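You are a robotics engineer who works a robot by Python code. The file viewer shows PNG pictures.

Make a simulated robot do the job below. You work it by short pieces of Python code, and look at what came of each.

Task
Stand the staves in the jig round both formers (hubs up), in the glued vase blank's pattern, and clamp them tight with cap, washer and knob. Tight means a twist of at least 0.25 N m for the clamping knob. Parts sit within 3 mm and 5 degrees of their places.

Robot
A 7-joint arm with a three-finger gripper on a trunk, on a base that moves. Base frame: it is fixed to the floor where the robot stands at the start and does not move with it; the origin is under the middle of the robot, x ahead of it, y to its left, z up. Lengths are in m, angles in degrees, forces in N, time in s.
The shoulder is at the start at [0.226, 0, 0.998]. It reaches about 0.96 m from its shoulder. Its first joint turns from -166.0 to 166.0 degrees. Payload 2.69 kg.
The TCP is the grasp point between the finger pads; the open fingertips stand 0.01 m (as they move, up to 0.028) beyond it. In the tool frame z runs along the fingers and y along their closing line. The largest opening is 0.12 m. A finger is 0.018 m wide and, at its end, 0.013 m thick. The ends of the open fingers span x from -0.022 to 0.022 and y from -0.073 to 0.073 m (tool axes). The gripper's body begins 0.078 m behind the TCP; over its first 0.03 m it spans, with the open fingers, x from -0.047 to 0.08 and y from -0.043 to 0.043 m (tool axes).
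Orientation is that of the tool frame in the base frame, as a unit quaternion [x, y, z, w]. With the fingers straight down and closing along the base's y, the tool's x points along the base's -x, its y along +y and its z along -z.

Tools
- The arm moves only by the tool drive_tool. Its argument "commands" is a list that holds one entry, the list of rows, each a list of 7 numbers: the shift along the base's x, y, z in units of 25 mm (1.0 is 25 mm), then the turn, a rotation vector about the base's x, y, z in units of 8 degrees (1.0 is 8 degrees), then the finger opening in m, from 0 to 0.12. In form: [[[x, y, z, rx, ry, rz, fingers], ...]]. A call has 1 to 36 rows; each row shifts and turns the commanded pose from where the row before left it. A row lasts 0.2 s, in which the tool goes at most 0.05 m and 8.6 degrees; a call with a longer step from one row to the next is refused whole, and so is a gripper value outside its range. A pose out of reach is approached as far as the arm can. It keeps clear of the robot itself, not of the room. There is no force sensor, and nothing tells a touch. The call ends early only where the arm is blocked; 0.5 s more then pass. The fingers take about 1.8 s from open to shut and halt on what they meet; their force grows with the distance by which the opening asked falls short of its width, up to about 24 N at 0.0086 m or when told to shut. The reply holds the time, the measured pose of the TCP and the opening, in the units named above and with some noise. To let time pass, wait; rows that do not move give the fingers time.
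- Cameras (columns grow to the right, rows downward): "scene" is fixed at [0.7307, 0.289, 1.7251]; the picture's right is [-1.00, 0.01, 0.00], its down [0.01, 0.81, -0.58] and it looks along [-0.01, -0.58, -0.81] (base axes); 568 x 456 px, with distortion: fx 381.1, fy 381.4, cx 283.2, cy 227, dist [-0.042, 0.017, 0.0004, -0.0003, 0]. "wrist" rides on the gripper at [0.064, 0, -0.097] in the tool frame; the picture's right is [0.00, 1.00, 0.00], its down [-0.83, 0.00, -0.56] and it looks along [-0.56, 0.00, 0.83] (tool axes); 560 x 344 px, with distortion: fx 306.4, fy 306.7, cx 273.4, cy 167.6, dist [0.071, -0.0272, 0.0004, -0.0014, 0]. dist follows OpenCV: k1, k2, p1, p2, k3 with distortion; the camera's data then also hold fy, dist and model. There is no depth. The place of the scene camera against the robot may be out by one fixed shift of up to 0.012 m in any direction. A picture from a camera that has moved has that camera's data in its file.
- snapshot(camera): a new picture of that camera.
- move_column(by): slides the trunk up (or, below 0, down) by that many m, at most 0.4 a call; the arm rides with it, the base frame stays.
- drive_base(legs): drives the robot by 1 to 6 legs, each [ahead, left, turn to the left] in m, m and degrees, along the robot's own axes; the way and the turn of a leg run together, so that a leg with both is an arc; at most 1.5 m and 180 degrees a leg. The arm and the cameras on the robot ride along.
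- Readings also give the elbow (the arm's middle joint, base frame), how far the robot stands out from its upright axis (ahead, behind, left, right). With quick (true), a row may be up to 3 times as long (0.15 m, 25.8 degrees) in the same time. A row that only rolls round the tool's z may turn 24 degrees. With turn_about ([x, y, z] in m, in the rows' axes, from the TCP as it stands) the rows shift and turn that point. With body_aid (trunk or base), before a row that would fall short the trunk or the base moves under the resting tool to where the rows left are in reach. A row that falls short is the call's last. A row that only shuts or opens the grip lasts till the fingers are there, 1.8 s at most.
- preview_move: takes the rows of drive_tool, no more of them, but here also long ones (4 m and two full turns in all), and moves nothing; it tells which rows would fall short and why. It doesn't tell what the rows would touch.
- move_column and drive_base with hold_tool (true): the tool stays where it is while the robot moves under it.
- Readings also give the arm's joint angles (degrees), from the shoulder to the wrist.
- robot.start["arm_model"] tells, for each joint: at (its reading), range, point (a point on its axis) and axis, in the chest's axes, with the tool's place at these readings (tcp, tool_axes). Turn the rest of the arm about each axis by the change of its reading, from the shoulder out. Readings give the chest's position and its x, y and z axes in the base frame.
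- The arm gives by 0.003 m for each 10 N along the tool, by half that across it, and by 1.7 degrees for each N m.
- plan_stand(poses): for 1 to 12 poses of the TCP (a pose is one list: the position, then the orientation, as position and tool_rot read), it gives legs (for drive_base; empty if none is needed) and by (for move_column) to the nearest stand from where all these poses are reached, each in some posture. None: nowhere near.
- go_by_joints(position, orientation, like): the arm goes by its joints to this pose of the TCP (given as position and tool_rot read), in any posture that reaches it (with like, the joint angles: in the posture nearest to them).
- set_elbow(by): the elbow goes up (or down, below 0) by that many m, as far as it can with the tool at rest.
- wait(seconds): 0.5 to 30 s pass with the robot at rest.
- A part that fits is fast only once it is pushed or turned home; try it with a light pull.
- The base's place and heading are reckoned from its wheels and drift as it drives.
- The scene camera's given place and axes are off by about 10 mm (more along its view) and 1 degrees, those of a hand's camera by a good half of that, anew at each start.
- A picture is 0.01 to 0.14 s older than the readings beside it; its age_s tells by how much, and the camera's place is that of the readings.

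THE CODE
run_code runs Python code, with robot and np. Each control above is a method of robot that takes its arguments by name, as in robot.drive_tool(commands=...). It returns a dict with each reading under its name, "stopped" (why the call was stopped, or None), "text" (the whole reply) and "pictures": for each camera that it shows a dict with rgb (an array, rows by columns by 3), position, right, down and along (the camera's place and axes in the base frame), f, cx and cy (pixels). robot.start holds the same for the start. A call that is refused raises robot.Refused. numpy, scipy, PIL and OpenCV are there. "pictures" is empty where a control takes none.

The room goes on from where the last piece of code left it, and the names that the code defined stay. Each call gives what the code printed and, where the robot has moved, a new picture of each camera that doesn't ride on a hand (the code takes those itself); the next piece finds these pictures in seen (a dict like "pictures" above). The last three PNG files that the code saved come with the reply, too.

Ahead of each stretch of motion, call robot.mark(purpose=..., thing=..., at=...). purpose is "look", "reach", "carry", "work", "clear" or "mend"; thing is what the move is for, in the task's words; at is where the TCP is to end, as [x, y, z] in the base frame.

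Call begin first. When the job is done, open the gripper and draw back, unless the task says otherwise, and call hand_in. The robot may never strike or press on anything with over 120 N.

Request:
begin()

```text
The code runs in /workdir/runs/start0.
time: 0.0
position: [0.4168, -0.2707, 1.0962]
tool_rot: [0.001, 1.0, 0.001, 0.0]
gripper_width: 0.1199
joint angles: [-9.8, 114.7, 50.8, 110.1, 50.0, 113.3, 62.2]
elbow: [0.5441, 0.0242, 1.1709]
trunk travel left (down, up): [-0.575, 0.038]
robot x, y, heading: [-0.0009, -0.0001, 0.2]
stands out: [0.62, 0.306, 0.306, 0.352]
chest position: [0.1255, -0.0001, 0.9979]
chest axes: [[1.0, 0.0, 0.0], [0.0, 1.0, 0.0], [0.0, 0.0, 1.0]]
at 0 s; pictures: scene
```

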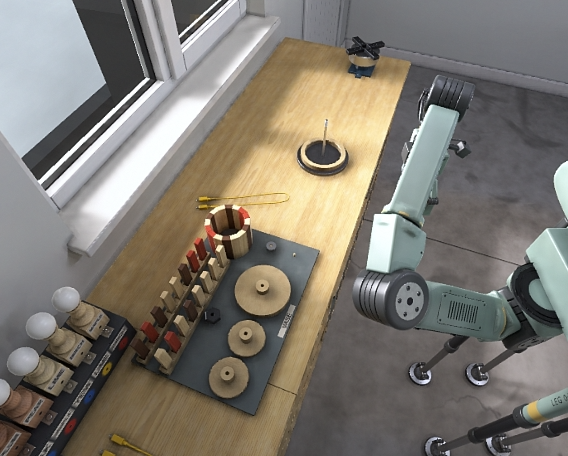

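```python
import cv2, json
from PIL import Image
print({k:(v if k!='pictures' else None) for k,v in robot.start.items()})
p=robot.start['pictures']['scene']
print({k:v for k,v in p.items() if k!='rgb'})
def save(img,name,box=None,s=1):
    if box is not None:
        img=img[box[1]:box[3],box[0]:box[2]]
    img=cv2.resize(img,None,fx=s,fy=s,interpolation=cv2.INTER_CUBIC)
    Image.fromarray(img).save(name)
save(p['rgb'],'a.png',(110,180,340,430),4)
save(p['rgb'],'b.png',(270,20,420,200),5)
w=robot.snapshot(camera='wrist')
print(w['text'])
pw=w['pictures']['wrist']
print({k:v for k,v in pw.items() if k!='rgb'})
save(pw['rgb'],'c.png',None,2)
```

```text
{'stopped': None, 'text': 'time: 0.0\nposition: [0.4168, -0.2707, 1.0962]\ntool_rot: [0.001, 1.0, 0.001, 0.0]\ngripper_width: 0.1199\njoint angles: [-9.8, 114.7, 50.8, 110.1, 50.0, 113.3, 62.2]\nelbow: [0.5441, 0.0242, 1.1709]\ntrunk travel left (down, up): [-0.575, 0.038]\nrobot x, y, heading: [-0.0009, -0.0001, 0.2]\nstands out: [0.62, 0.306, 0.306, 0.352]\nchest position: [0.1255, -0.0001, 0.9979]\nchest axes: [[1.0, 0.0, 0.0], [0.0, 1.0, 0.0], [0.0, 0.0, 1.0]]', 'time': 0.0, 'position': [0.4168, -0.2707, 1.0962], 'tool_rot': [0.001, 1.0, 0.001, 0.0], 'gripper_width': 0.1199, 'joint angles': [-9.8, 114.7, 50.8, 110.1, 50.0, 113.3, 62.2], 'elbow': [0.5441, 0.0242, 1.1709], 'trunk travel left (down, up)': [-0.575, 0.038], 'robot x, y, heading': [-0.0009, -0.0001, 0.2], 'stands out': [0.62, 0.306, 0.306, 0.352], 'chest position': [0.1255, -0.0001, 0.9979], 'chest axes': [[1.0, 0.0, 0.0], [0.0, 1.0, 0.0], [0.0, 0.0, 1.0]], 'pictures': None, 'arm_model': {'at': [-9.83, 114.71, 50.78, 110.12, 50.02, 113.26, 62.24], 'range': [[-164.0, 164.0], [-66.0, 124.0], [-147.0, 147.0], [2.0, 147.0], [-164.0, 164.0], [-115.0, 115.0], [-172.0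, 172.0]], 'point': [[0.1, 0.0, 0.1], [0.1, 0.0, 0.0], [0.1967, 0.0167, 0.0451], [0.4177, 0.0273, 0.1707], [0.3965, -0.071, 0.2371], [0.2916, -0.2699, 0.334], [0.2916, -0.2699, 0.264]], 'axis': [[0.0, 0.0, -1.0], [0.1706, -0.9853, 0.0], [0.8951, 0.155, 0.418], [0.427, -0.5677, -0.7038], [-0.4283, -0.8125, 0.3955], [0.8846, -0.4664, 0.0], [-0.0003, -0.0005, -1.0]], 'slides': [False, False, False, False, False, False, False], 'tcp': [0.2915, -0.27, 0.0986], 'tool_axes': [[-1.0, 0.0006, 0.0003], [0.0006, 1.0, -0.0005], [-0.0003, -0.0005, -1.0]]}}
{'position': array([0.7307, 0.289 , 1.7251]), 'right': array([-0.9999,  0.0141,  0.    ]), 'down': array([ 0.0115,  0.8119, -0.5837]), 'along': array([-0.0083, -0.5836, -0.812 ]), 'f': 381.1, 'cx': 283.2, 'cy': 227.0, 'fy': 381.4, 'dist': array([-0.042 ,  0.017 ,  0.0004, -0.0003,  0.    ]), 'model': 'radial', 'age_s': 0.074}
taken
{'position': array([ 0.3538, -0.27  ,  1.194 ]), 'right': array([-0.0059,  1.    , -0.0013]), 'down': array([0.8321, 0.0056, 0.5545]), 'along': array([ 0.5545,  0.0021, -0.8322]), 'f': 306.4, 'cx': 273.4, 'cy': 167.6, 'fy': 306.7, 'dist': array([ 0.071 , -0.0272,  0.0004, -0.0014,  0.    ]), 'model': 'radial', 'age_s': 0.041}
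at 0 s; pictures: a.png, b.png, c.png
```

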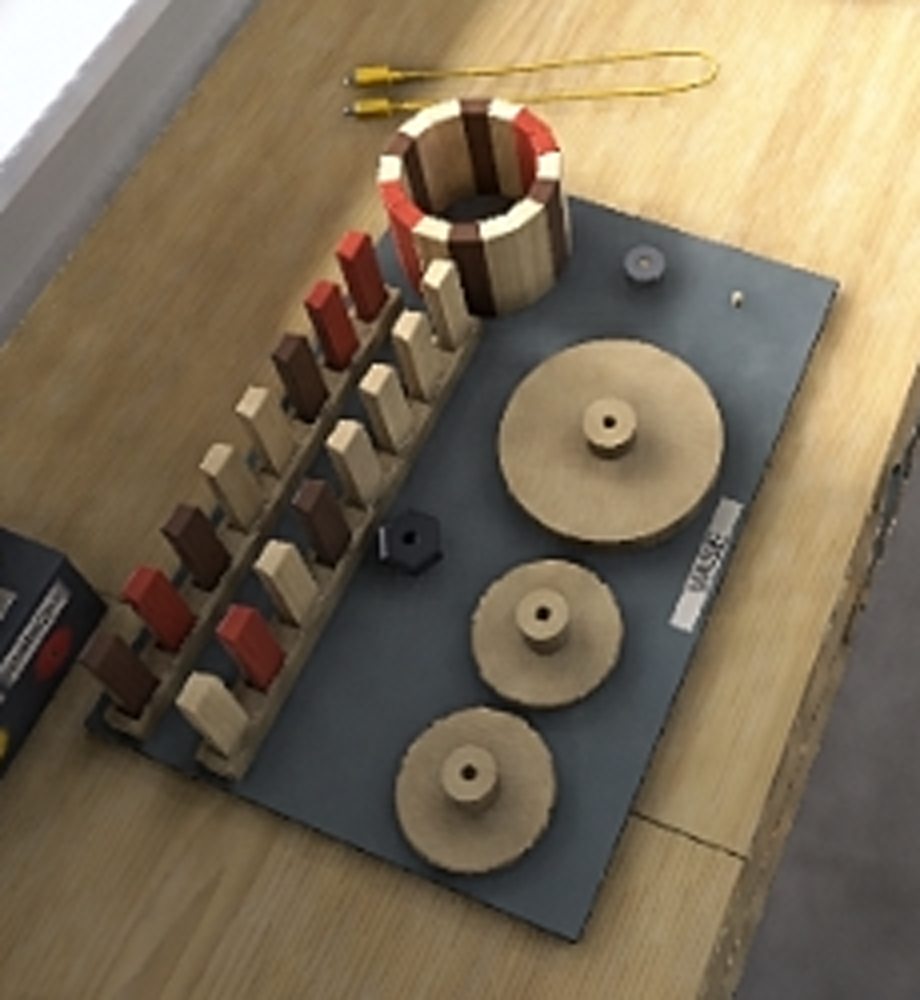

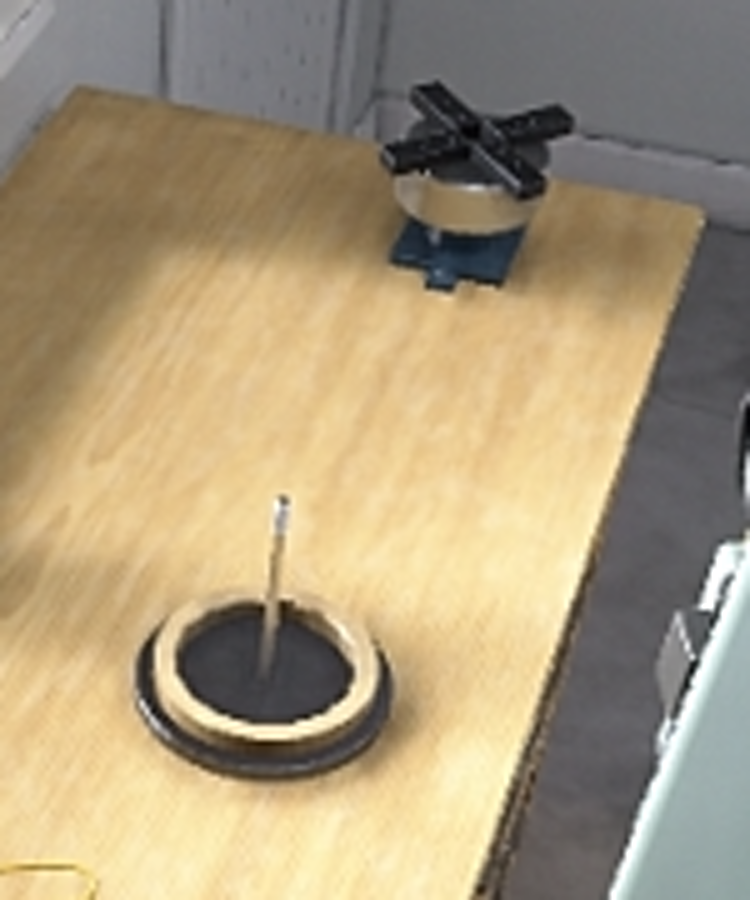

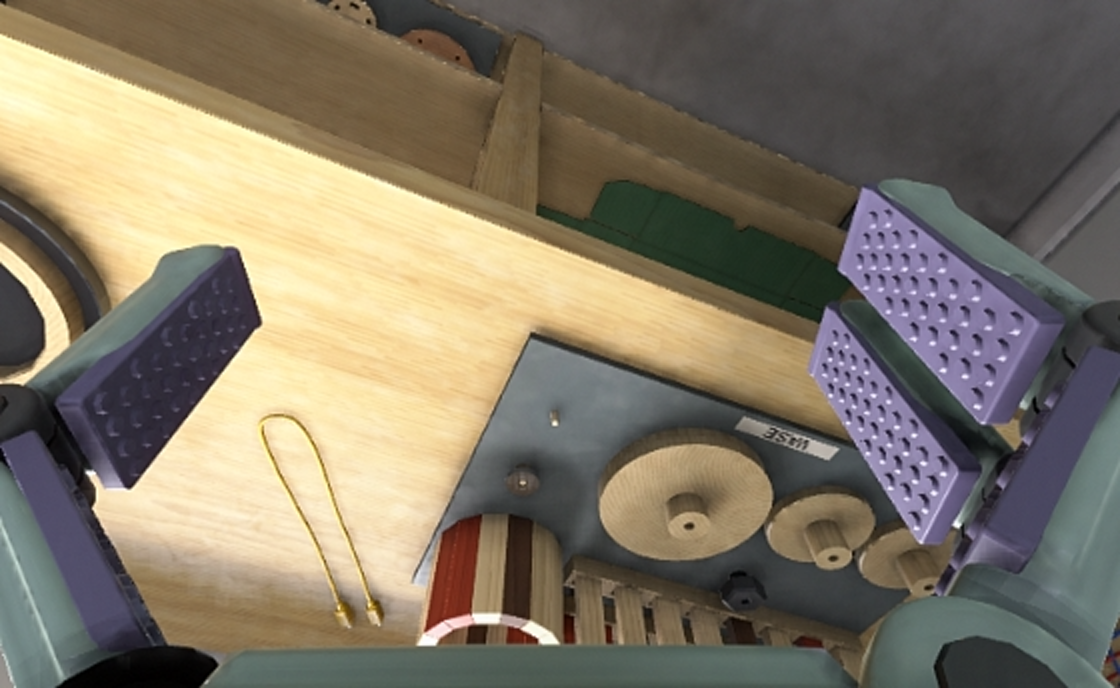

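```python
from scipy.spatial.transform import Rotation as Rot
from scipy.optimize import least_squares
np.set_printoptions(precision=4,suppress=True,linewidth=150)
def Kof(c): return np.array([[c['f'],0,c['cx']],[0,c['fy'],c['cy']],[0,0,1.]])
def Rof(c): return np.array([c['right'],c['down'],c['along']],float)
def ray(c,u,v):
    n=cv2.undistortPointsIter(np.array([[[u,v]]],float),Kof(c),np.array(c['dist'],float),None,None,(3,40,1e-9))[0,0]
    d=Rof(c).T@np.array([n[0],n[1],1.]); return d/np.linalg.norm(d)
def proj(c,P):
    P=np.atleast_2d(np.array(P,float)); q=(P-c['position'])@Rof(c).T
    x=q[:,0]/q[:,2];y=q[:,1]/q[:,2];k1,k2,p1,p2,k3=c['dist'];r2=x*x+y*y
    f=1+k1*r2+k2*r2*r2+k3*r2**3
    xd=x*f+2*p1*x*y+p2*(r2+2*x*x); yd=y*f+p1*(r2+2*y*y)+2*p2*x*y
    return np.c_[c['f']*xd+c['cx'],c['fy']*yd+c['cy']]
def onz(c,u,v,z):
    d=ray(c,u,v); return c['position']+d*(z-c['position'][2])/d[2]
def tri(obs):
    A=np.zeros((3,3));b=np.zeros(3)
    for c,u,v in obs:
        d=ray(c,u,v);M=np.eye(3)-np.outer(d,d);A+=M;b+=M@c['position']
    X=np.linalg.solve(A,b)
    return X,[ (proj(c,X)[0]-[u,v]).round(1) for c,u,v in obs]
S0=p;W0=pw
def sa(x,y): return (110+(x+.5)/4-.5,180+(y+.5)/4-.5)
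def wc(x,y): return ((x+.5)/2-.5,(y+.5)/2-.5)
for n,a,b in [('tray corner',(838,283),(532,334)),('cap hub',(609,422),(688,526)),('f1 hub',(543,613),(833,559)),('f2',(469,772),(929,588)),('knob',(409,537),(746,594)),('washer',(645,263),(523,482)),('pin',(737,297),(555,421))]:
    print(n,*tri([(S0,*sa(*a)),(W0,*wc(*b))]))
```

```text
tray corner [ 0.6171 -0.2847  0.8032] [array([1.1, 1.6]), array([-2.6,  2.4])]
cap hub [ 0.7761 -0.1531  0.8521] [array([1. , 1.5]), array([-1.9,  1.8])]
f1 hub [ 0.8114 -0.0267  0.8559] [array([1.4, 1.8]), array([-2.4,  2.1])]
f2 [0.8477 0.0643 0.8568] [array([1.8, 2.2]), array([-2.8,  2.2])]
knob [ 0.8972 -0.0812  0.8348] [array([1.7, 2.7]), array([-3. ,  2.8])]
washer [ 0.7554 -0.2919  0.8234] [array([0.6, 1.2]), array([-1.7,  1.4])]
pin [ 0.6908 -0.2655  0.8185] [array([0.8, 1.4]), array([-2. ,  1.8])]
at 0 s; pictures: none, as the robot has not moved
```

```python
def sb(x,y): return (270+(x+.5)/5-.5,20+(y+.5)/5-.5)
print('jig base',onz(S0,*sb(265,680),0.815), 'left',onz(S0,*sb(137,690),0.81),'right',onz(S0,*sb(393,690),0.81))
print('ring in',onz(S0,*sb(178,668),0.83),onz(S0,*sb(357,672),0.83),'out',onz(S0,*sb(153,668),0.83),onz(S0,*sb(380,672),0.83))
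for z in (0.92,0.94,0.96,0.98): print('rod top',onz(S0,*sb(283,498),z))
for n,a in [('c1',(838,283)),('c2',(577,940)),('c3',(88,725))]: print(n,onz(S0,*sa(*a),0.803))
for z in (0.88,0.9,0.92):
  print('blank',onz(S0,*sa(470,170),z),onz(S0,*sa(380,170),z),onz(S0,*sa(562,170),z))
  for a in [(355,245),(98,655),(440,270),(202,688)]: print('  stave',onz(S0,*sa(*a),z))
for a in [(498,440),(724,440),(472,632),(623,632),(396,790),(556,790)]: print(onz(S0,*sa(*a),0.825))
for uv in [(410,62),(285,456),(340,270),(372,180),(287,38)]: print('edge',onz(S0,*uv,0.8))
save(S0['rgb'],'a.png',(190,190,270,270),12)
save(S0['rgb'],'b.png',(285,105,360,185),12)
save(S0['rgb'],'c.png',(120,225,240,385),7)
```

```text
jig base [ 0.5829 -0.6625  0.815 ] left [ 0.6702 -0.6591  0.81  ] right [ 0.4953 -0.6571  0.81  ]
ring in [ 0.6431 -0.6591  0.83  ] [ 0.5228 -0.6538  0.83  ] out [ 0.66   -0.6593  0.83  ] [ 0.5073 -0.6537  0.83  ]
rod top [ 0.5752 -0.723   0.92  ]
rod top [ 0.579  -0.6979  0.94  ]
rod top [ 0.5829 -0.6728  0.96  ]
rod top [ 0.5867 -0.6476  0.98  ]
c1 [ 0.6199 -0.2902  0.803 ]
c2 [0.7935 0.1369 0.803 ]
c3 [1.0904 0.0162 0.803 ]
blank [ 0.8765 -0.3371  0.88  ] [ 0.9387 -0.338   0.88  ] [ 0.813  -0.3362  0.88  ]
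  stave [ 0.9488 -0.2761  0.88  ]
  stave [ 1.0629 -0.0001  0.88  ]
  stave [ 0.8904 -0.2555  0.88  ]
  stave [1.0007 0.0189 0.88  ]
blank [ 0.873  -0.3223  0.9   ] [ 0.9338 -0.3232  0.9   ] [ 0.8111 -0.3214  0.9   ]
  stave [ 0.9437 -0.2627  0.9   ]
  stave [1.0551 0.0067 0.9   ]
  stave [ 0.8866 -0.2427  0.9   ]
  stave [0.9943 0.0253 0.9   ]
blank [ 0.8696 -0.3075  0.92  ] [ 0.9289 -0.3084  0.92  ] [ 0.8091 -0.3066  0.92  ]
  stave [ 0.9385 -0.2493  0.92  ]
  stave [1.0472 0.0136 0.92  ]
  stave [ 0.8829 -0.2298  0.92  ]
  stave [0.988  0.0317 0.92  ]
[ 0.8522 -0.159   0.825 ]
[ 0.705 -0.157  0.825]
[ 0.8603 -0.0312  0.825 ]
[ 0.7691 -0.0301  0.825 ]
[0.8974 0.0608 0.825 ]
[0.8062 0.0617 0.825 ]
edge [ 0.1486 -1.2646  0.8   ]
edge [0.7258 0.2177 0.8   ]
edge [ 0.566  -0.2272  0.8   ]
edge [ 0.4263 -0.5621  0.8   ]
edge [ 0.6876 -1.4727  0.8   ]
at 0 s; pictures: a.png, b.png, c.png
```

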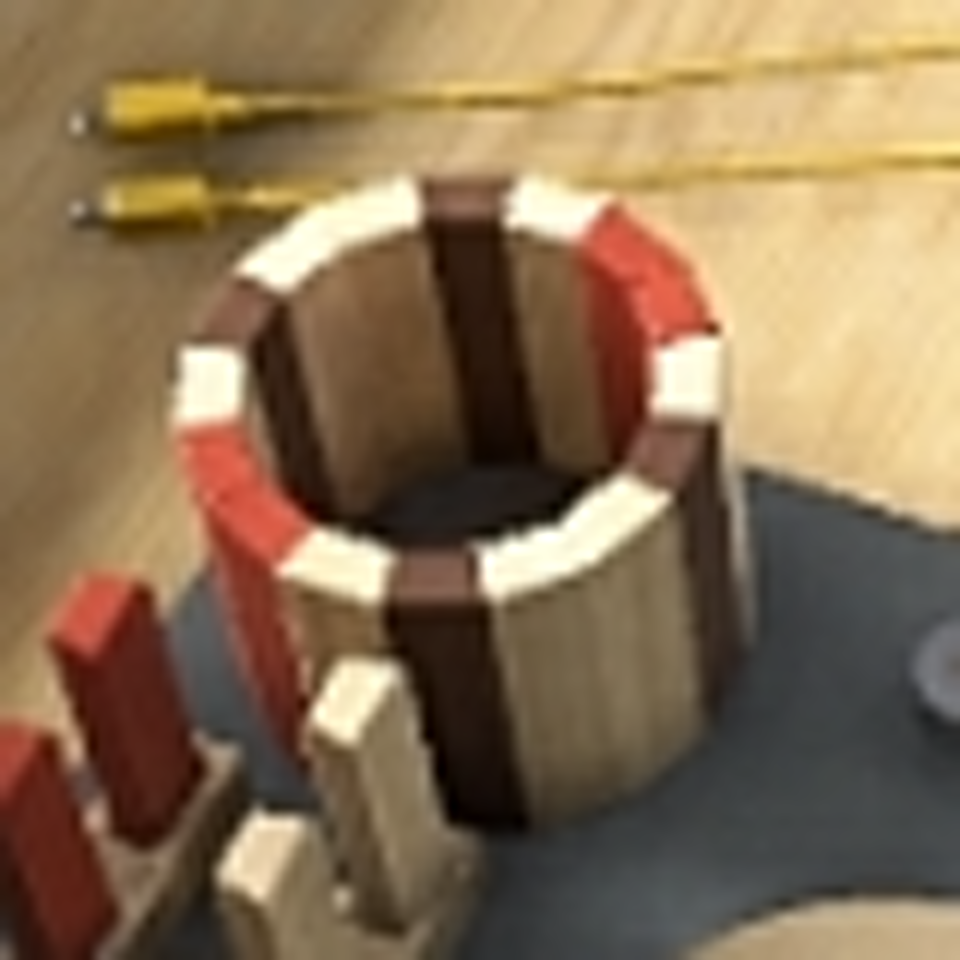

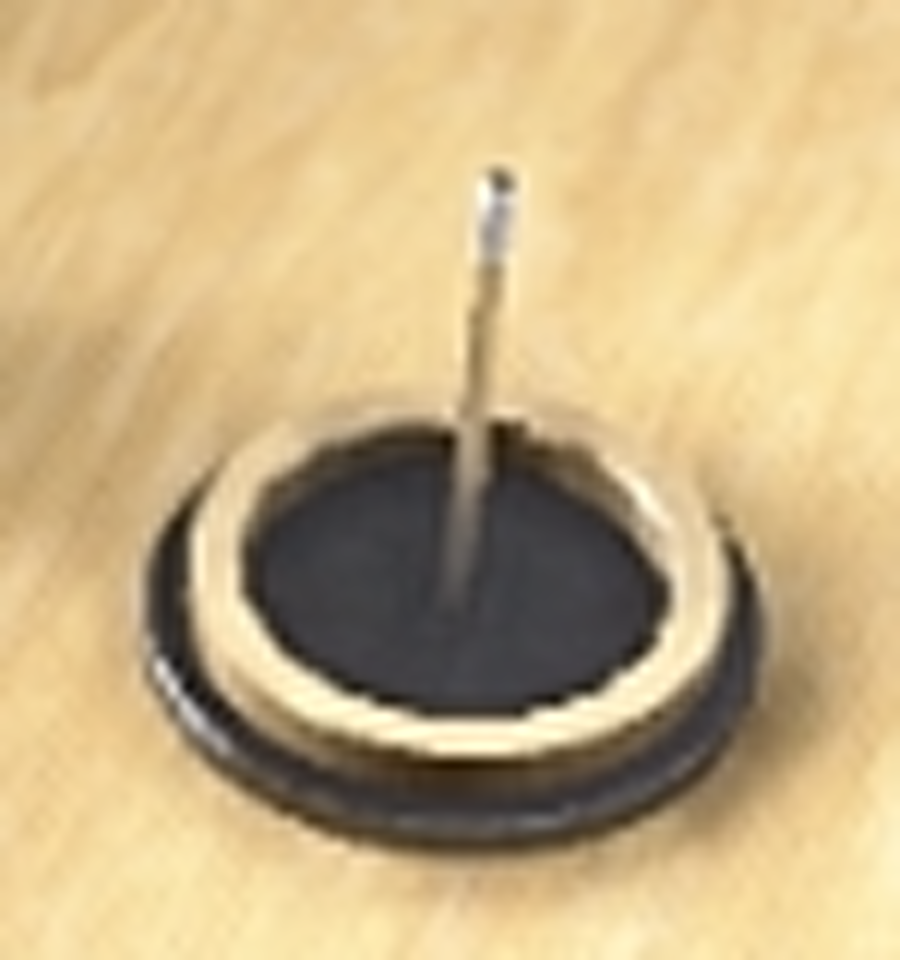

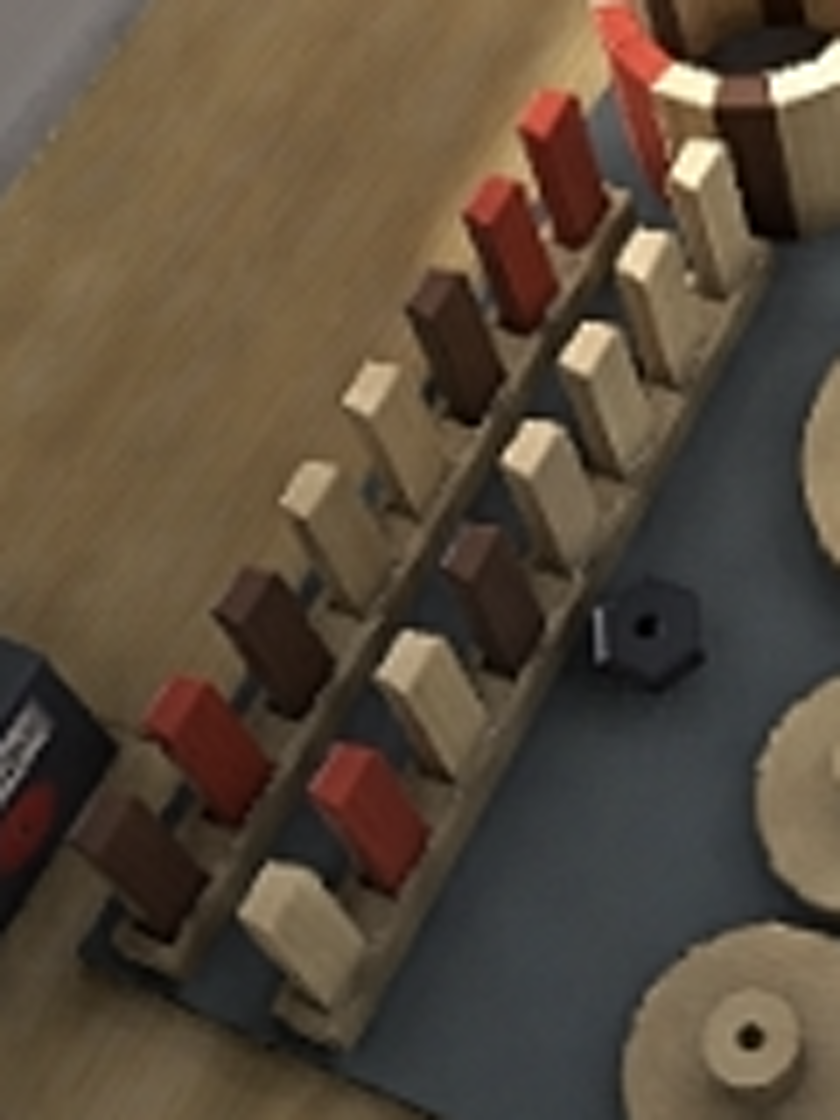

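```python
for a in [(0,33),(400,173),(700,283),(810,335)]:
    P=onz(W0,*wc(*a),0.80); print(P, 'u',0.932*P[0]-0.363*P[1])
AM=robot.start['arm_model']
def fk_chest(q):
    T=np.eye(4)
    pts=[]
    for i in range(7):
        ax=np.array(AM['axis'][i]);ax=ax/np.linalg.norm(ax);pt=np.array(AM['point'][i])
        pts.append((T@np.r_[pt,1])[:3])
        R=Rot.from_rotvec(ax*np.radians(q[i]-AM['at'][i])).as_matrix()
        M=np.eye(4);M[:3,:3]=R;M[:3,3]=pt-R@pt
        T=T@M
    P=(T@np.r_[AM['tcp'],1])[:3]; R=T[:3,:3]@np.array(AM['tool_axes']).T
    return P,R,np.array(pts)
print(fk_chest(robot.start['joint angles']))
def Rdown(psi): return Rot.from_euler('z',psi,degrees=True)*Rot.from_quat([0,1,0,0])
poses=[]
for P,psi in [([1.06,0.005,1.01],-111),([1.06,0.005,1.01],69),([1.06,0.005,0.89],69),([0.62,-0.70,1.02],45),([0.62,-0.70,0.89],45),([0.583,-0.657,1.04],69),([0.85,0.06,0.84],-21)]:
    poses.append(list(P)+list(Rdown(psi).as_quat()))
r=robot.plan_stand(poses=poses);print(r['text'])
```

```text
[ 0.4137 -0.5778  0.8   ] u 0.5953325484738813
[ 0.4897 -0.3657  0.8   ] u 0.5891008942828613
[ 0.5695 -0.1581  0.8   ] u 0.5881873426735665
[ 0.6143 -0.0684  0.8   ] u 0.5973350563105164
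(array([ 0.2915, -0.27  ,  0.0985]), array([[-1.    ,  0.0002, -0.0007],
       [ 0.0002,  1.    ,  0.0004],
       [ 0.0007,  0.0004, -1.    ]]), array([[ 0.1   ,  0.    ,  0.1   ],
       [ 0.1   ,  0.    , -0.    ],
       [ 0.1967,  0.0167,  0.0451],
       [ 0.4177,  0.0271,  0.1706],
       [ 0.3966, -0.0712,  0.237 ],
       [ 0.2917, -0.2701,  0.3339],
       [ 0.2917, -0.27  ,  0.2639]]))
legs: [[0.225, -0.15, 0.0]]
by: 0.0
at 0 s; pictures: scene
```

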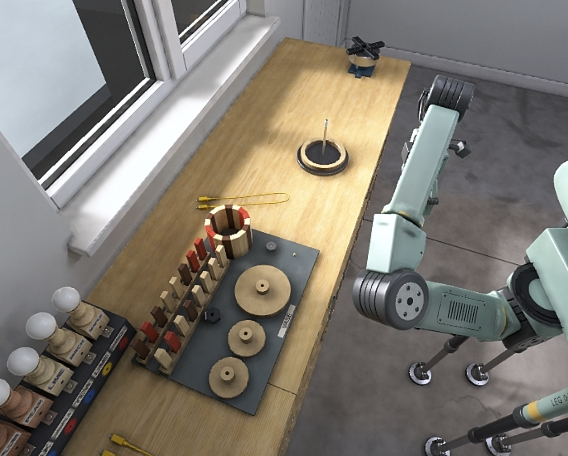

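```python
def snap(cam='wrist',n=6):
    ims=[];ps=[];Rs=[];rs=[]
    for i in range(n):
        r=robot.snapshot(camera=cam);c=r['pictures'][cam];ims.append(c['rgb'].astype(np.float32));ps.append(c['position']);Rs.append(Rof(c));rs.append(r)
    c=dict(c);c['fl']=np.mean(ims,0);c['rgb']=np.clip(c['fl']+.5,0,255).astype(np.uint8);c['position']=np.mean(ps,0)
    R=Rot.from_matrix(np.array(Rs)).mean().as_matrix();c['right'],c['down'],c['along']=R
    c['allpos']=np.array(ps);c['keys']=list(r.keys())
    return c
SA=snap('scene',12)
WA=snap('wrist',8)
print(WA['allpos'],WA['keys'])
robot.mark(purpose='reach',thing='formers on the tray',at=[0.515,-0.42,1.096])
r=robot.drive_base(legs=[[0.225,-0.015,-21.3]])
print(r['text'])
W1=snap('wrist',8)
save(W1['rgb'],'a.png',None,2)
save(SA['rgb'],'b.png',(285,105,360,185),12)
```

```text
[[ 0.3538 -0.27    1.194 ]
 [ 0.3538 -0.27    1.194 ]
 [ 0.3538 -0.27    1.194 ]
 [ 0.3538 -0.27    1.194 ]
 [ 0.3538 -0.27    1.194 ]
 [ 0.3538 -0.27    1.194 ]
 [ 0.3538 -0.27    1.194 ]
 [ 0.3538 -0.27    1.194 ]] ['stopped', 'text', 'taken', 'pictures']
time: 1.9
position: [0.5115, -0.4595, 1.0965]
tool_rot: [0.183, 0.983, 0.0, -0.001]
gripper_width: 0.1199
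joint angles: [-9.8, 114.7, 50.8, 110.1, 50.0, 113.3, 62.2]
elbow: [0.7353, -0.2269, 1.17]
trunk travel left (down, up): [-0.575, 0.038]
robot x, y, heading: [0.2162, -0.0577, -21.0]
stands out: [0.62, 0.306, 0.306, 0.352]
chest position: [0.3375, -0.1013, 0.9976]
chest axes: [[0.9334, -0.3589, -0.0002], [0.3589, 0.9334, 0.0], [0.0002, -0.0001, 1.0]]
at 2 s; pictures: scene, a.png, b.png
```

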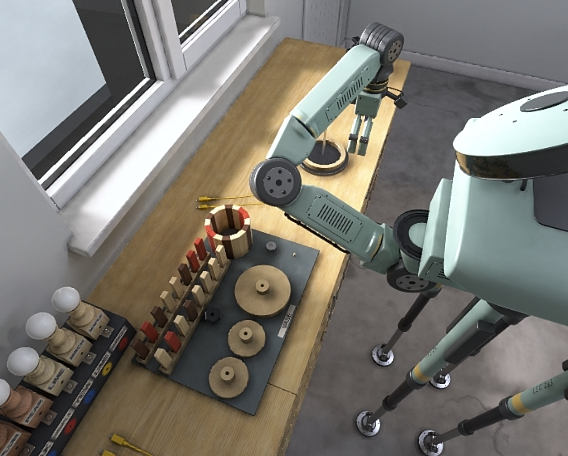

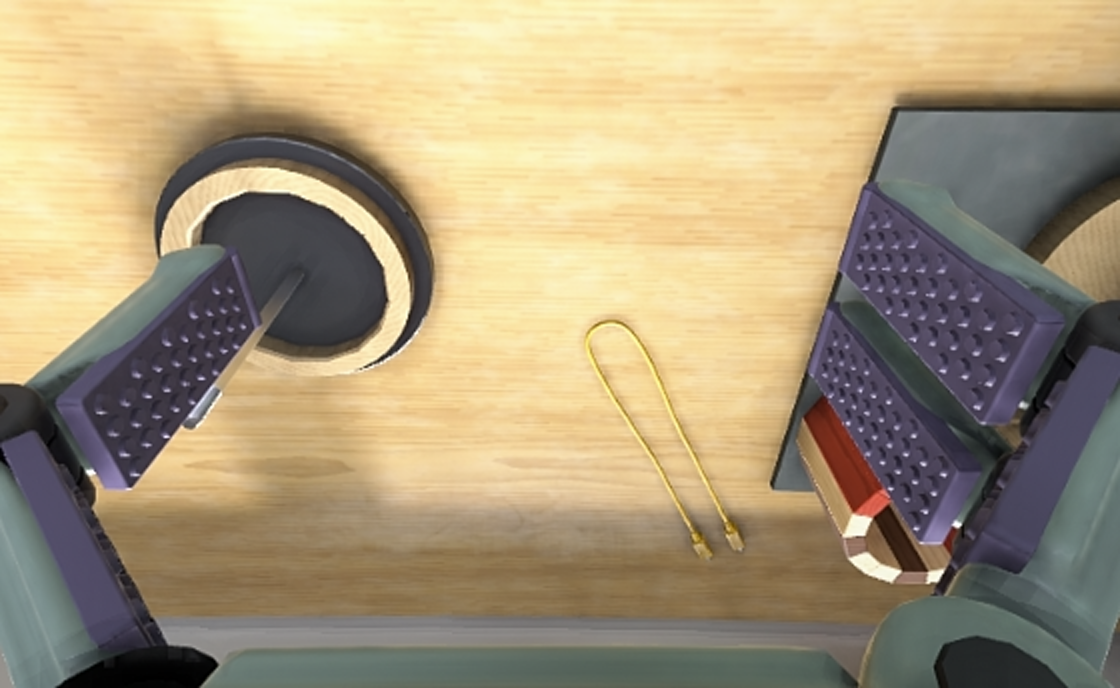

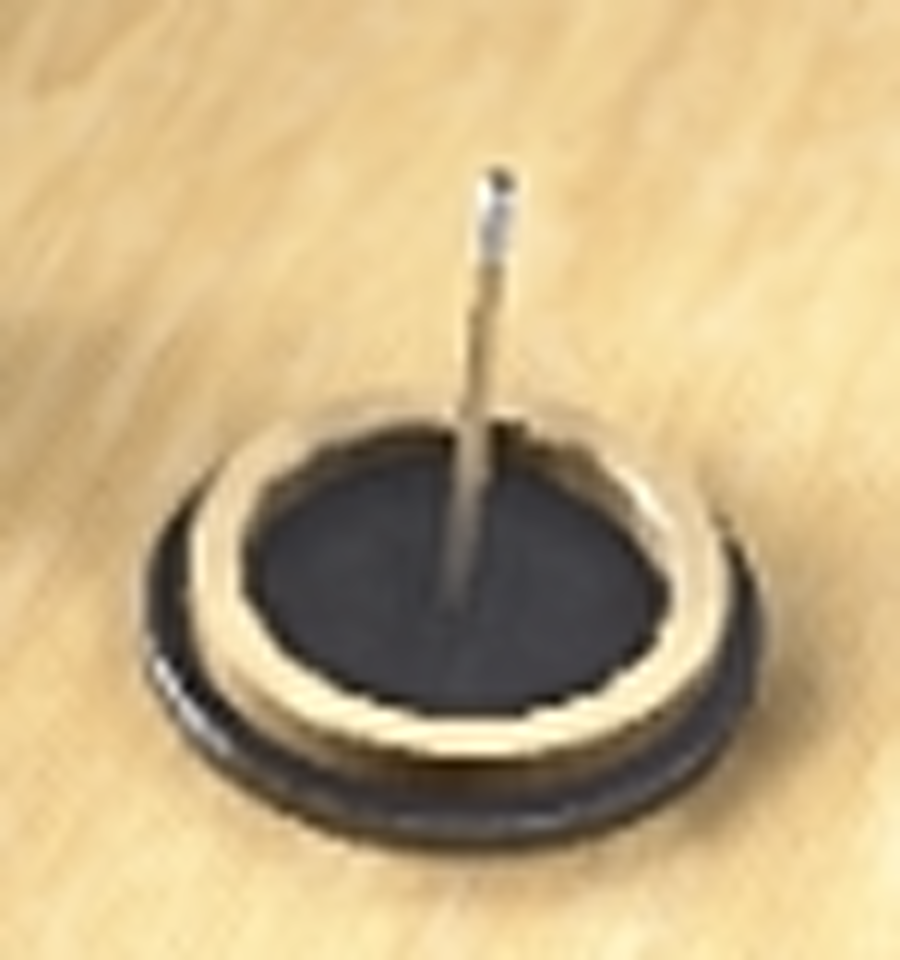

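```python
save(W1['rgb'],'a.png',(65,55,230,225),6)
print({k:v for k,v in W1.items() if k in('position','right','down','along')})
def w1(x,y): return (65+(x+.5)/6-.5,55+(y+.5)/6-.5)
print(tri([(S0,*sb(283,498)),(W1,*wc(190,426))]))
print(tri([(S0,*sb(265,680)),(W1,*wc(299,274))]))
print(tri([(S0,*sa(838,283)),(W1,*wc(894,108))]))
print(tri([(W0,*wc(532,334)),(W1,*wc(894,108))]))
print(tri([(W0,*wc(413,581)),(W1,*wc(772,488))]))
save(WA['rgb'],'b.png',(200,160,490,330),4)
```

```text
{'position': array([ 0.451 , -0.4363,  1.1941]), 'right': array([ 0.3568,  0.9342, -0.0003]), 'down': array([ 0.7769, -0.2966,  0.5553]), 'along': array([ 0.5187, -0.1984, -0.8316])}
(array([ 0.583 , -0.6747,  0.9603]), [array([-0. , -0.5]), array([ 1.2, -1.2])])
(array([ 0.5816, -0.6737,  0.805 ]), [array([-0.1, -0.1]), array([ 0.2, -0.4])])
(array([ 0.6164, -0.2811,  0.8126]), [array([1.7, 0.9]), array([-1.6,  4.9])])
(array([ 0.61  , -0.2796,  0.8108]), [array([0.6, 1.3]), array([-1.3, -1.3])])
(array([ 0.9039, -0.4005,  0.8153]), [array([0.3, 1.3]), array([-1. , -1.3])])
at 2 s; pictures: a.png, b.png
```

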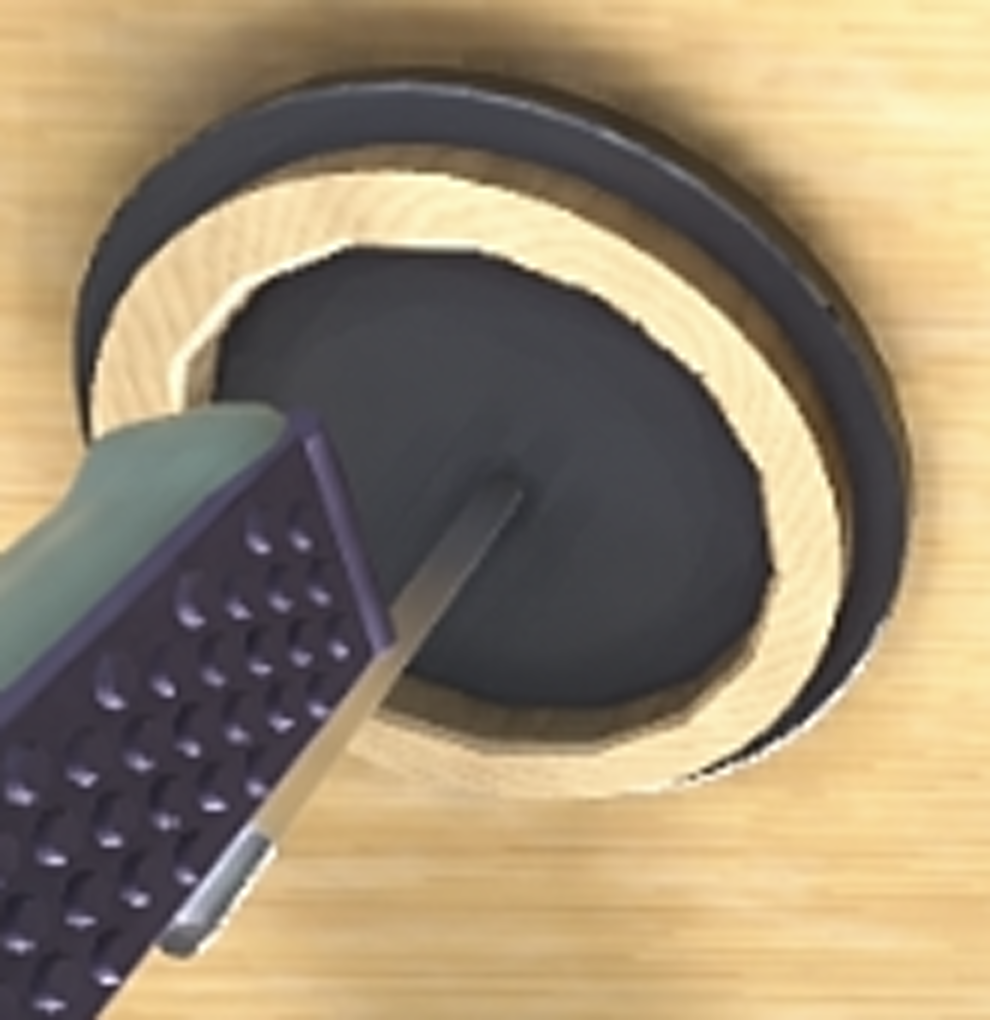

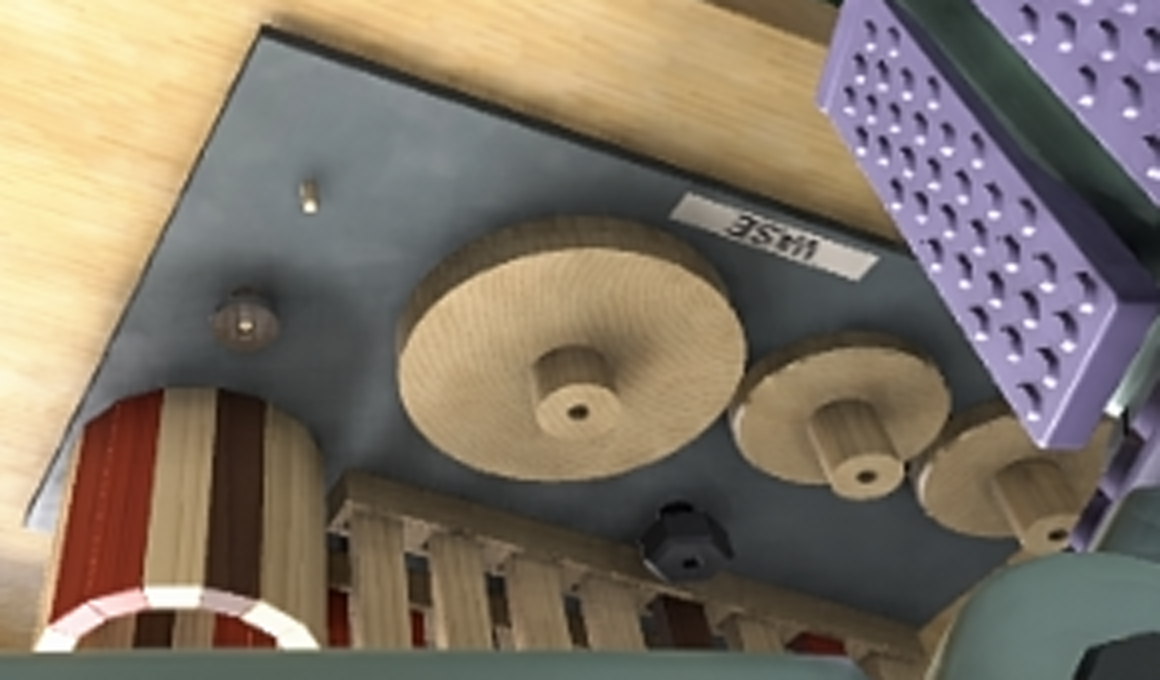

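```python
class St: pass
C=St(); C.P=np.array(r['position'],float); C.psi=-21.0; C.g=0.12; C.last=r
def psi_of(q):
    R=Rot.from_quat(q).as_matrix(); return np.degrees(np.arctan2(-R[0,1],R[1,1]))
print(psi_of(r['tool_rot']))
def make_rows(wps,blend=0.03,vmax=0.042,acc=0.016,wmax=8.4):
    # wps: (P,psi,grip[,v]) ; polyline in (x,y,z,psi,grip) with rounded corners
    X=[np.r_[C.P,C.psi,C.g]];V=[]
    for w in wps:
        P=X[-1][:3] if w[0] is None else w[0]
        X.append(np.r_[P,X[-1][3] if w[1] is None else w[1],X[-1][4] if w[2] is None else w[2]]);V.append(w[3] if len(w)>3 else vmax)
    X=np.array(X);pts=[X[0]];vs=[]
    def ln(a,b): return np.linalg.norm(b[:3]-a[:3])
    for i in range(1,len(X)):
        if i<len(X)-1 and blend>0 and ln(X[i-1],X[i])>1e-4 and ln(X[i],X[i+1])>1e-4:
            bl=blend
            b=min(bl,0.45*ln(X[i-1],X[i]),0.45*ln(X[i],X[i+1]))
            A=X[i]+(X[i-1]-X[i])*b/ln(X[i-1],X[i]);B=X[i]+(X[i+1]-X[i])*b/ln(X[i],X[i+1])
            seq=[(A,V[i-1])]+[((1-t)**2*A+2*t*(1-t)*X[i]+t*t*B,min(V[i-1],V[i],0.03)) for t in np.linspace(0,1,9)[1:]]
        else: seq=[(X[i],V[i-1])]
        for Q,v in seq:
            n=max(1,int(max(ln(pts[-1],Q)/0.001,abs(Q[3]-pts[-1][3])/0.25)));A0=pts[-1]
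            for k in range(1,n+1): pts.append(A0+(Q-A0)*k/n);vs.append(v)
    pts=np.array(pts);vs=np.array(vs)
    dl=np.linalg.norm(np.diff(pts[:,:3],axis=0),axis=1);da=np.abs(np.diff(pts[:,3]))
    ds=np.maximum(np.maximum(dl,da*vmax/wmax),1e-6)
    vl=np.minimum(np.where(dl>1e-7,vs*ds/np.maximum(dl,1e-9),1),np.where(da>1e-6,wmax*ds/np.maximum(da,1e-9),1))
    v=vl.copy();v[0]=min(v[0],0.008);v[-1]=min(v[-1],0.004)
    for i in range(1,len(v)): v[i]=min(v[i],np.sqrt(v[i-1]**2+2*acc*ds[i]))
    for i in range(len(v)-2,-1,-1): v[i]=min(v[i],np.sqrt(v[i+1]**2+2*acc*ds[i]))
    t=np.r_[0,np.cumsum(ds/v)];n=max(1,int(np.ceil(t[-1])))
    Q=np.array([np.interp(np.linspace(0,t[-1],n+1),t,pts[:,k]) for k in range(5)]).T
    d=np.diff(Q,axis=0)
    return [[*(d[i,:3]/0.025).tolist(),0.,0.,float(d[i,3]/8),float(np.clip(Q[i+1,4],0,0.12))] for i in range(n)],Q
def brief(r): return 't %.1f P %s psi %.1f w %.4f q %s chest z %.4f stopped %s'%(r['time'],r['position'],psi_of(r['tool_rot']),r['gripper_width'],r['joint angles'],r['chest position'][2],r['stopped'])
def send(rows,quiet=False):
    for i in range(0,len(rows),36):
        rr=rows[i:i+36]
        r=robot.drive_tool(commands=[rr]);a=np.array(rr)
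        C.P=C.P+a[:,:3].sum(0)*0.025;C.psi+=a[:,5].sum()*8;C.g=rr[-1][6];C.last=r
        if not quiet: print(len(rr),'rows',brief(r),'err mm',((np.array(r['position'])-C.P)*1000).round(1))
        if r['stopped']: print(r['text']);raise RuntimeError('stopped')
    return r
def go(wps,**k): return send(make_rows(wps,**k)[0])
def pv(wps,**k):
    rows=make_rows(wps,**k)[0];print(len(rows));r=robot.preview_move(commands=[rows[:36]]);print(r['text']);return r
TH=np.radians(-21.3);U=np.array([np.cos(TH),np.sin(TH),0]);Vv=np.array([-np.sin(TH),np.cos(TH),0]);Z=np.array([0,0,1.])
r_=pv([([0.72,-0.22,1.05],15,0.09)])
r_=pv([([0.72,-0.22,1.05],15,0.09),([0.81,-0.03,0.93],45,0.06)])
print(r_.keys())
```

```text
-21.09144810325531
10
every row is in reach
17
every row is in reach
dict_keys(['stopped', 'text', 'every row is in reach', 'pictures'])
at 2 s; pictures: scene
```

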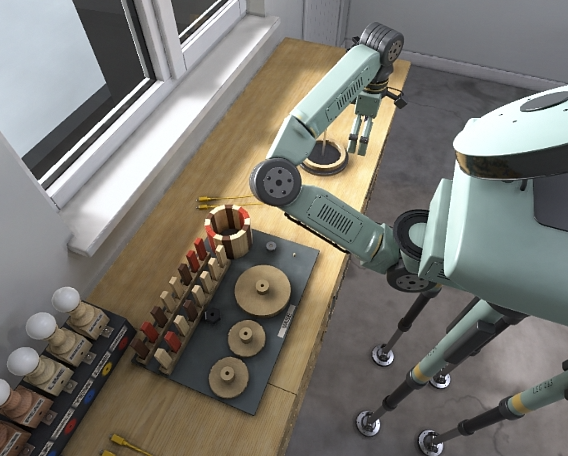

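```python
C.psi=-21.1
VIEWS={}
def look(name,n=6,s=2,fn=None):
    c=snap('wrist',n);c['P']=C.P.copy();c['psi']=C.psi;c['g']=C.last['gripper_width'];c['read']=np.array(C.last['position']);c['quat']=np.array(C.last['tool_rot']);c['q']=C.last['joint angles']
    VIEWS[name]=c
    if fn: save(c['rgb'],fn,None,s)
    return c
W1.update(P=C.P.copy(),psi=C.psi,g=0.12,read=np.array(r['position']),quat=np.array(r['tool_rot']));VIEWS['w1']=W1
robot.mark(purpose='reach',thing='first former',at=[0.81,-0.03,0.845])
go([([0.76,-0.14,1.03],8,0.12)])
c=look('w2',fn='a.png')
print({k:v for k,v in c.items() if k in('position','right','down','along','allpos')})
```

```text
12 rows t 4.7 P [0.7594, -0.1373, 1.0293] psi 7.9 w 0.1199 q [-86.8, 108.6, 54.9, 119.3, 54.8, 108.7, 106.6] chest z 0.9972 stopped None err mm [-0.6  2.7 -0.7]
{'position': array([ 0.6951, -0.1474,  1.1264]), 'right': array([-0.1443,  0.9895, -0.0002]), 'down': array([0.8237, 0.1202, 0.5541]), 'along': array([ 0.5483,  0.0797, -0.8325]), 'allpos': array([[ 0.6951, -0.1474,  1.1264],
       [ 0.6951, -0.1474,  1.1264],
       [ 0.6951, -0.1474,  1.1264],
       [ 0.6951, -0.1474,  1.1264],
       [ 0.6951, -0.1474,  1.1264],
       [ 0.6951, -0.1474,  1.1264]])}
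at 5 s; pictures: scene, a.png
```

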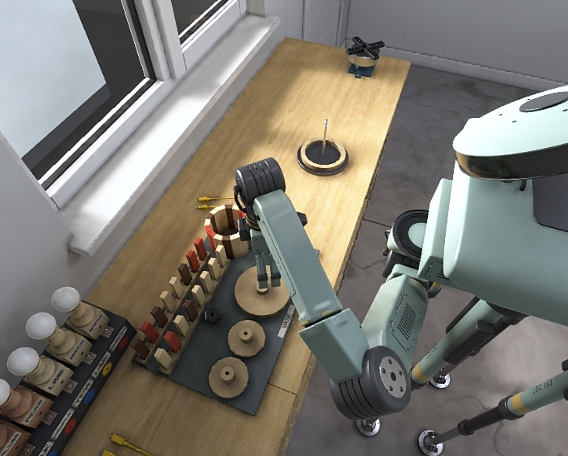

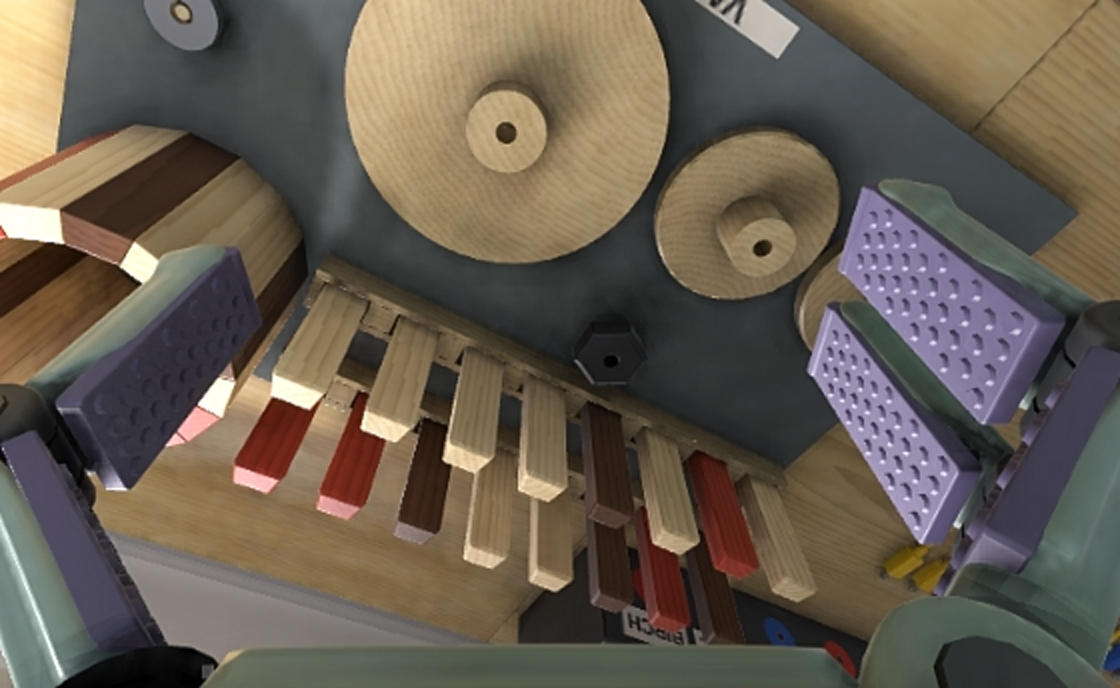

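```python
a=robot.snapshot(camera='wrist');b=robot.snapshot(camera='wrist')
print(np.abs(a['pictures']['wrist']['rgb'].astype(float)-b['pictures']['wrist']['rgb']).mean(), a['pictures']['wrist']['position'].tolist(), a['pictures']['wrist']['age_s'])
W0.update(read=np.array(robot.start['position']),quat=np.array(robot.start['tool_rot']))
for c in (W0,W1,VIEWS['w2']):
    Rt=Rot.from_quat(c['quat']).as_matrix()
    print(Rt.T@(c['position']-c['read']), (Rof(c)@Rt).ravel())
c=VIEWS['w2']
save(c['rgb'],'a.png',(105,120,290,290),6)
save(c['rgb'],'b.png',(250,150,420,330),6)
save(c['rgb'],'c.png',(310,50,440,170),8)
```

```text
3.150799418604651 [0.6951, -0.1474, 1.1264] 0.038
[ 0.063   0.0008 -0.0978] [ 0.0079  1.      0.0033 -0.8321  0.0084 -0.5545 -0.5545  0.0015  0.8322]
[ 0.065  -0.0002 -0.0975] [ 0.0032  1.     -0.0001 -0.8305  0.0026 -0.5569 -0.5569  0.0019  0.8305]
[ 0.0653 -0.0009 -0.097 ] [ 0.0067  1.      0.0024 -0.8314  0.0069 -0.5556 -0.5556  0.0018  0.8314]
at 5 s; pictures: a.png, b.png, c.png
```

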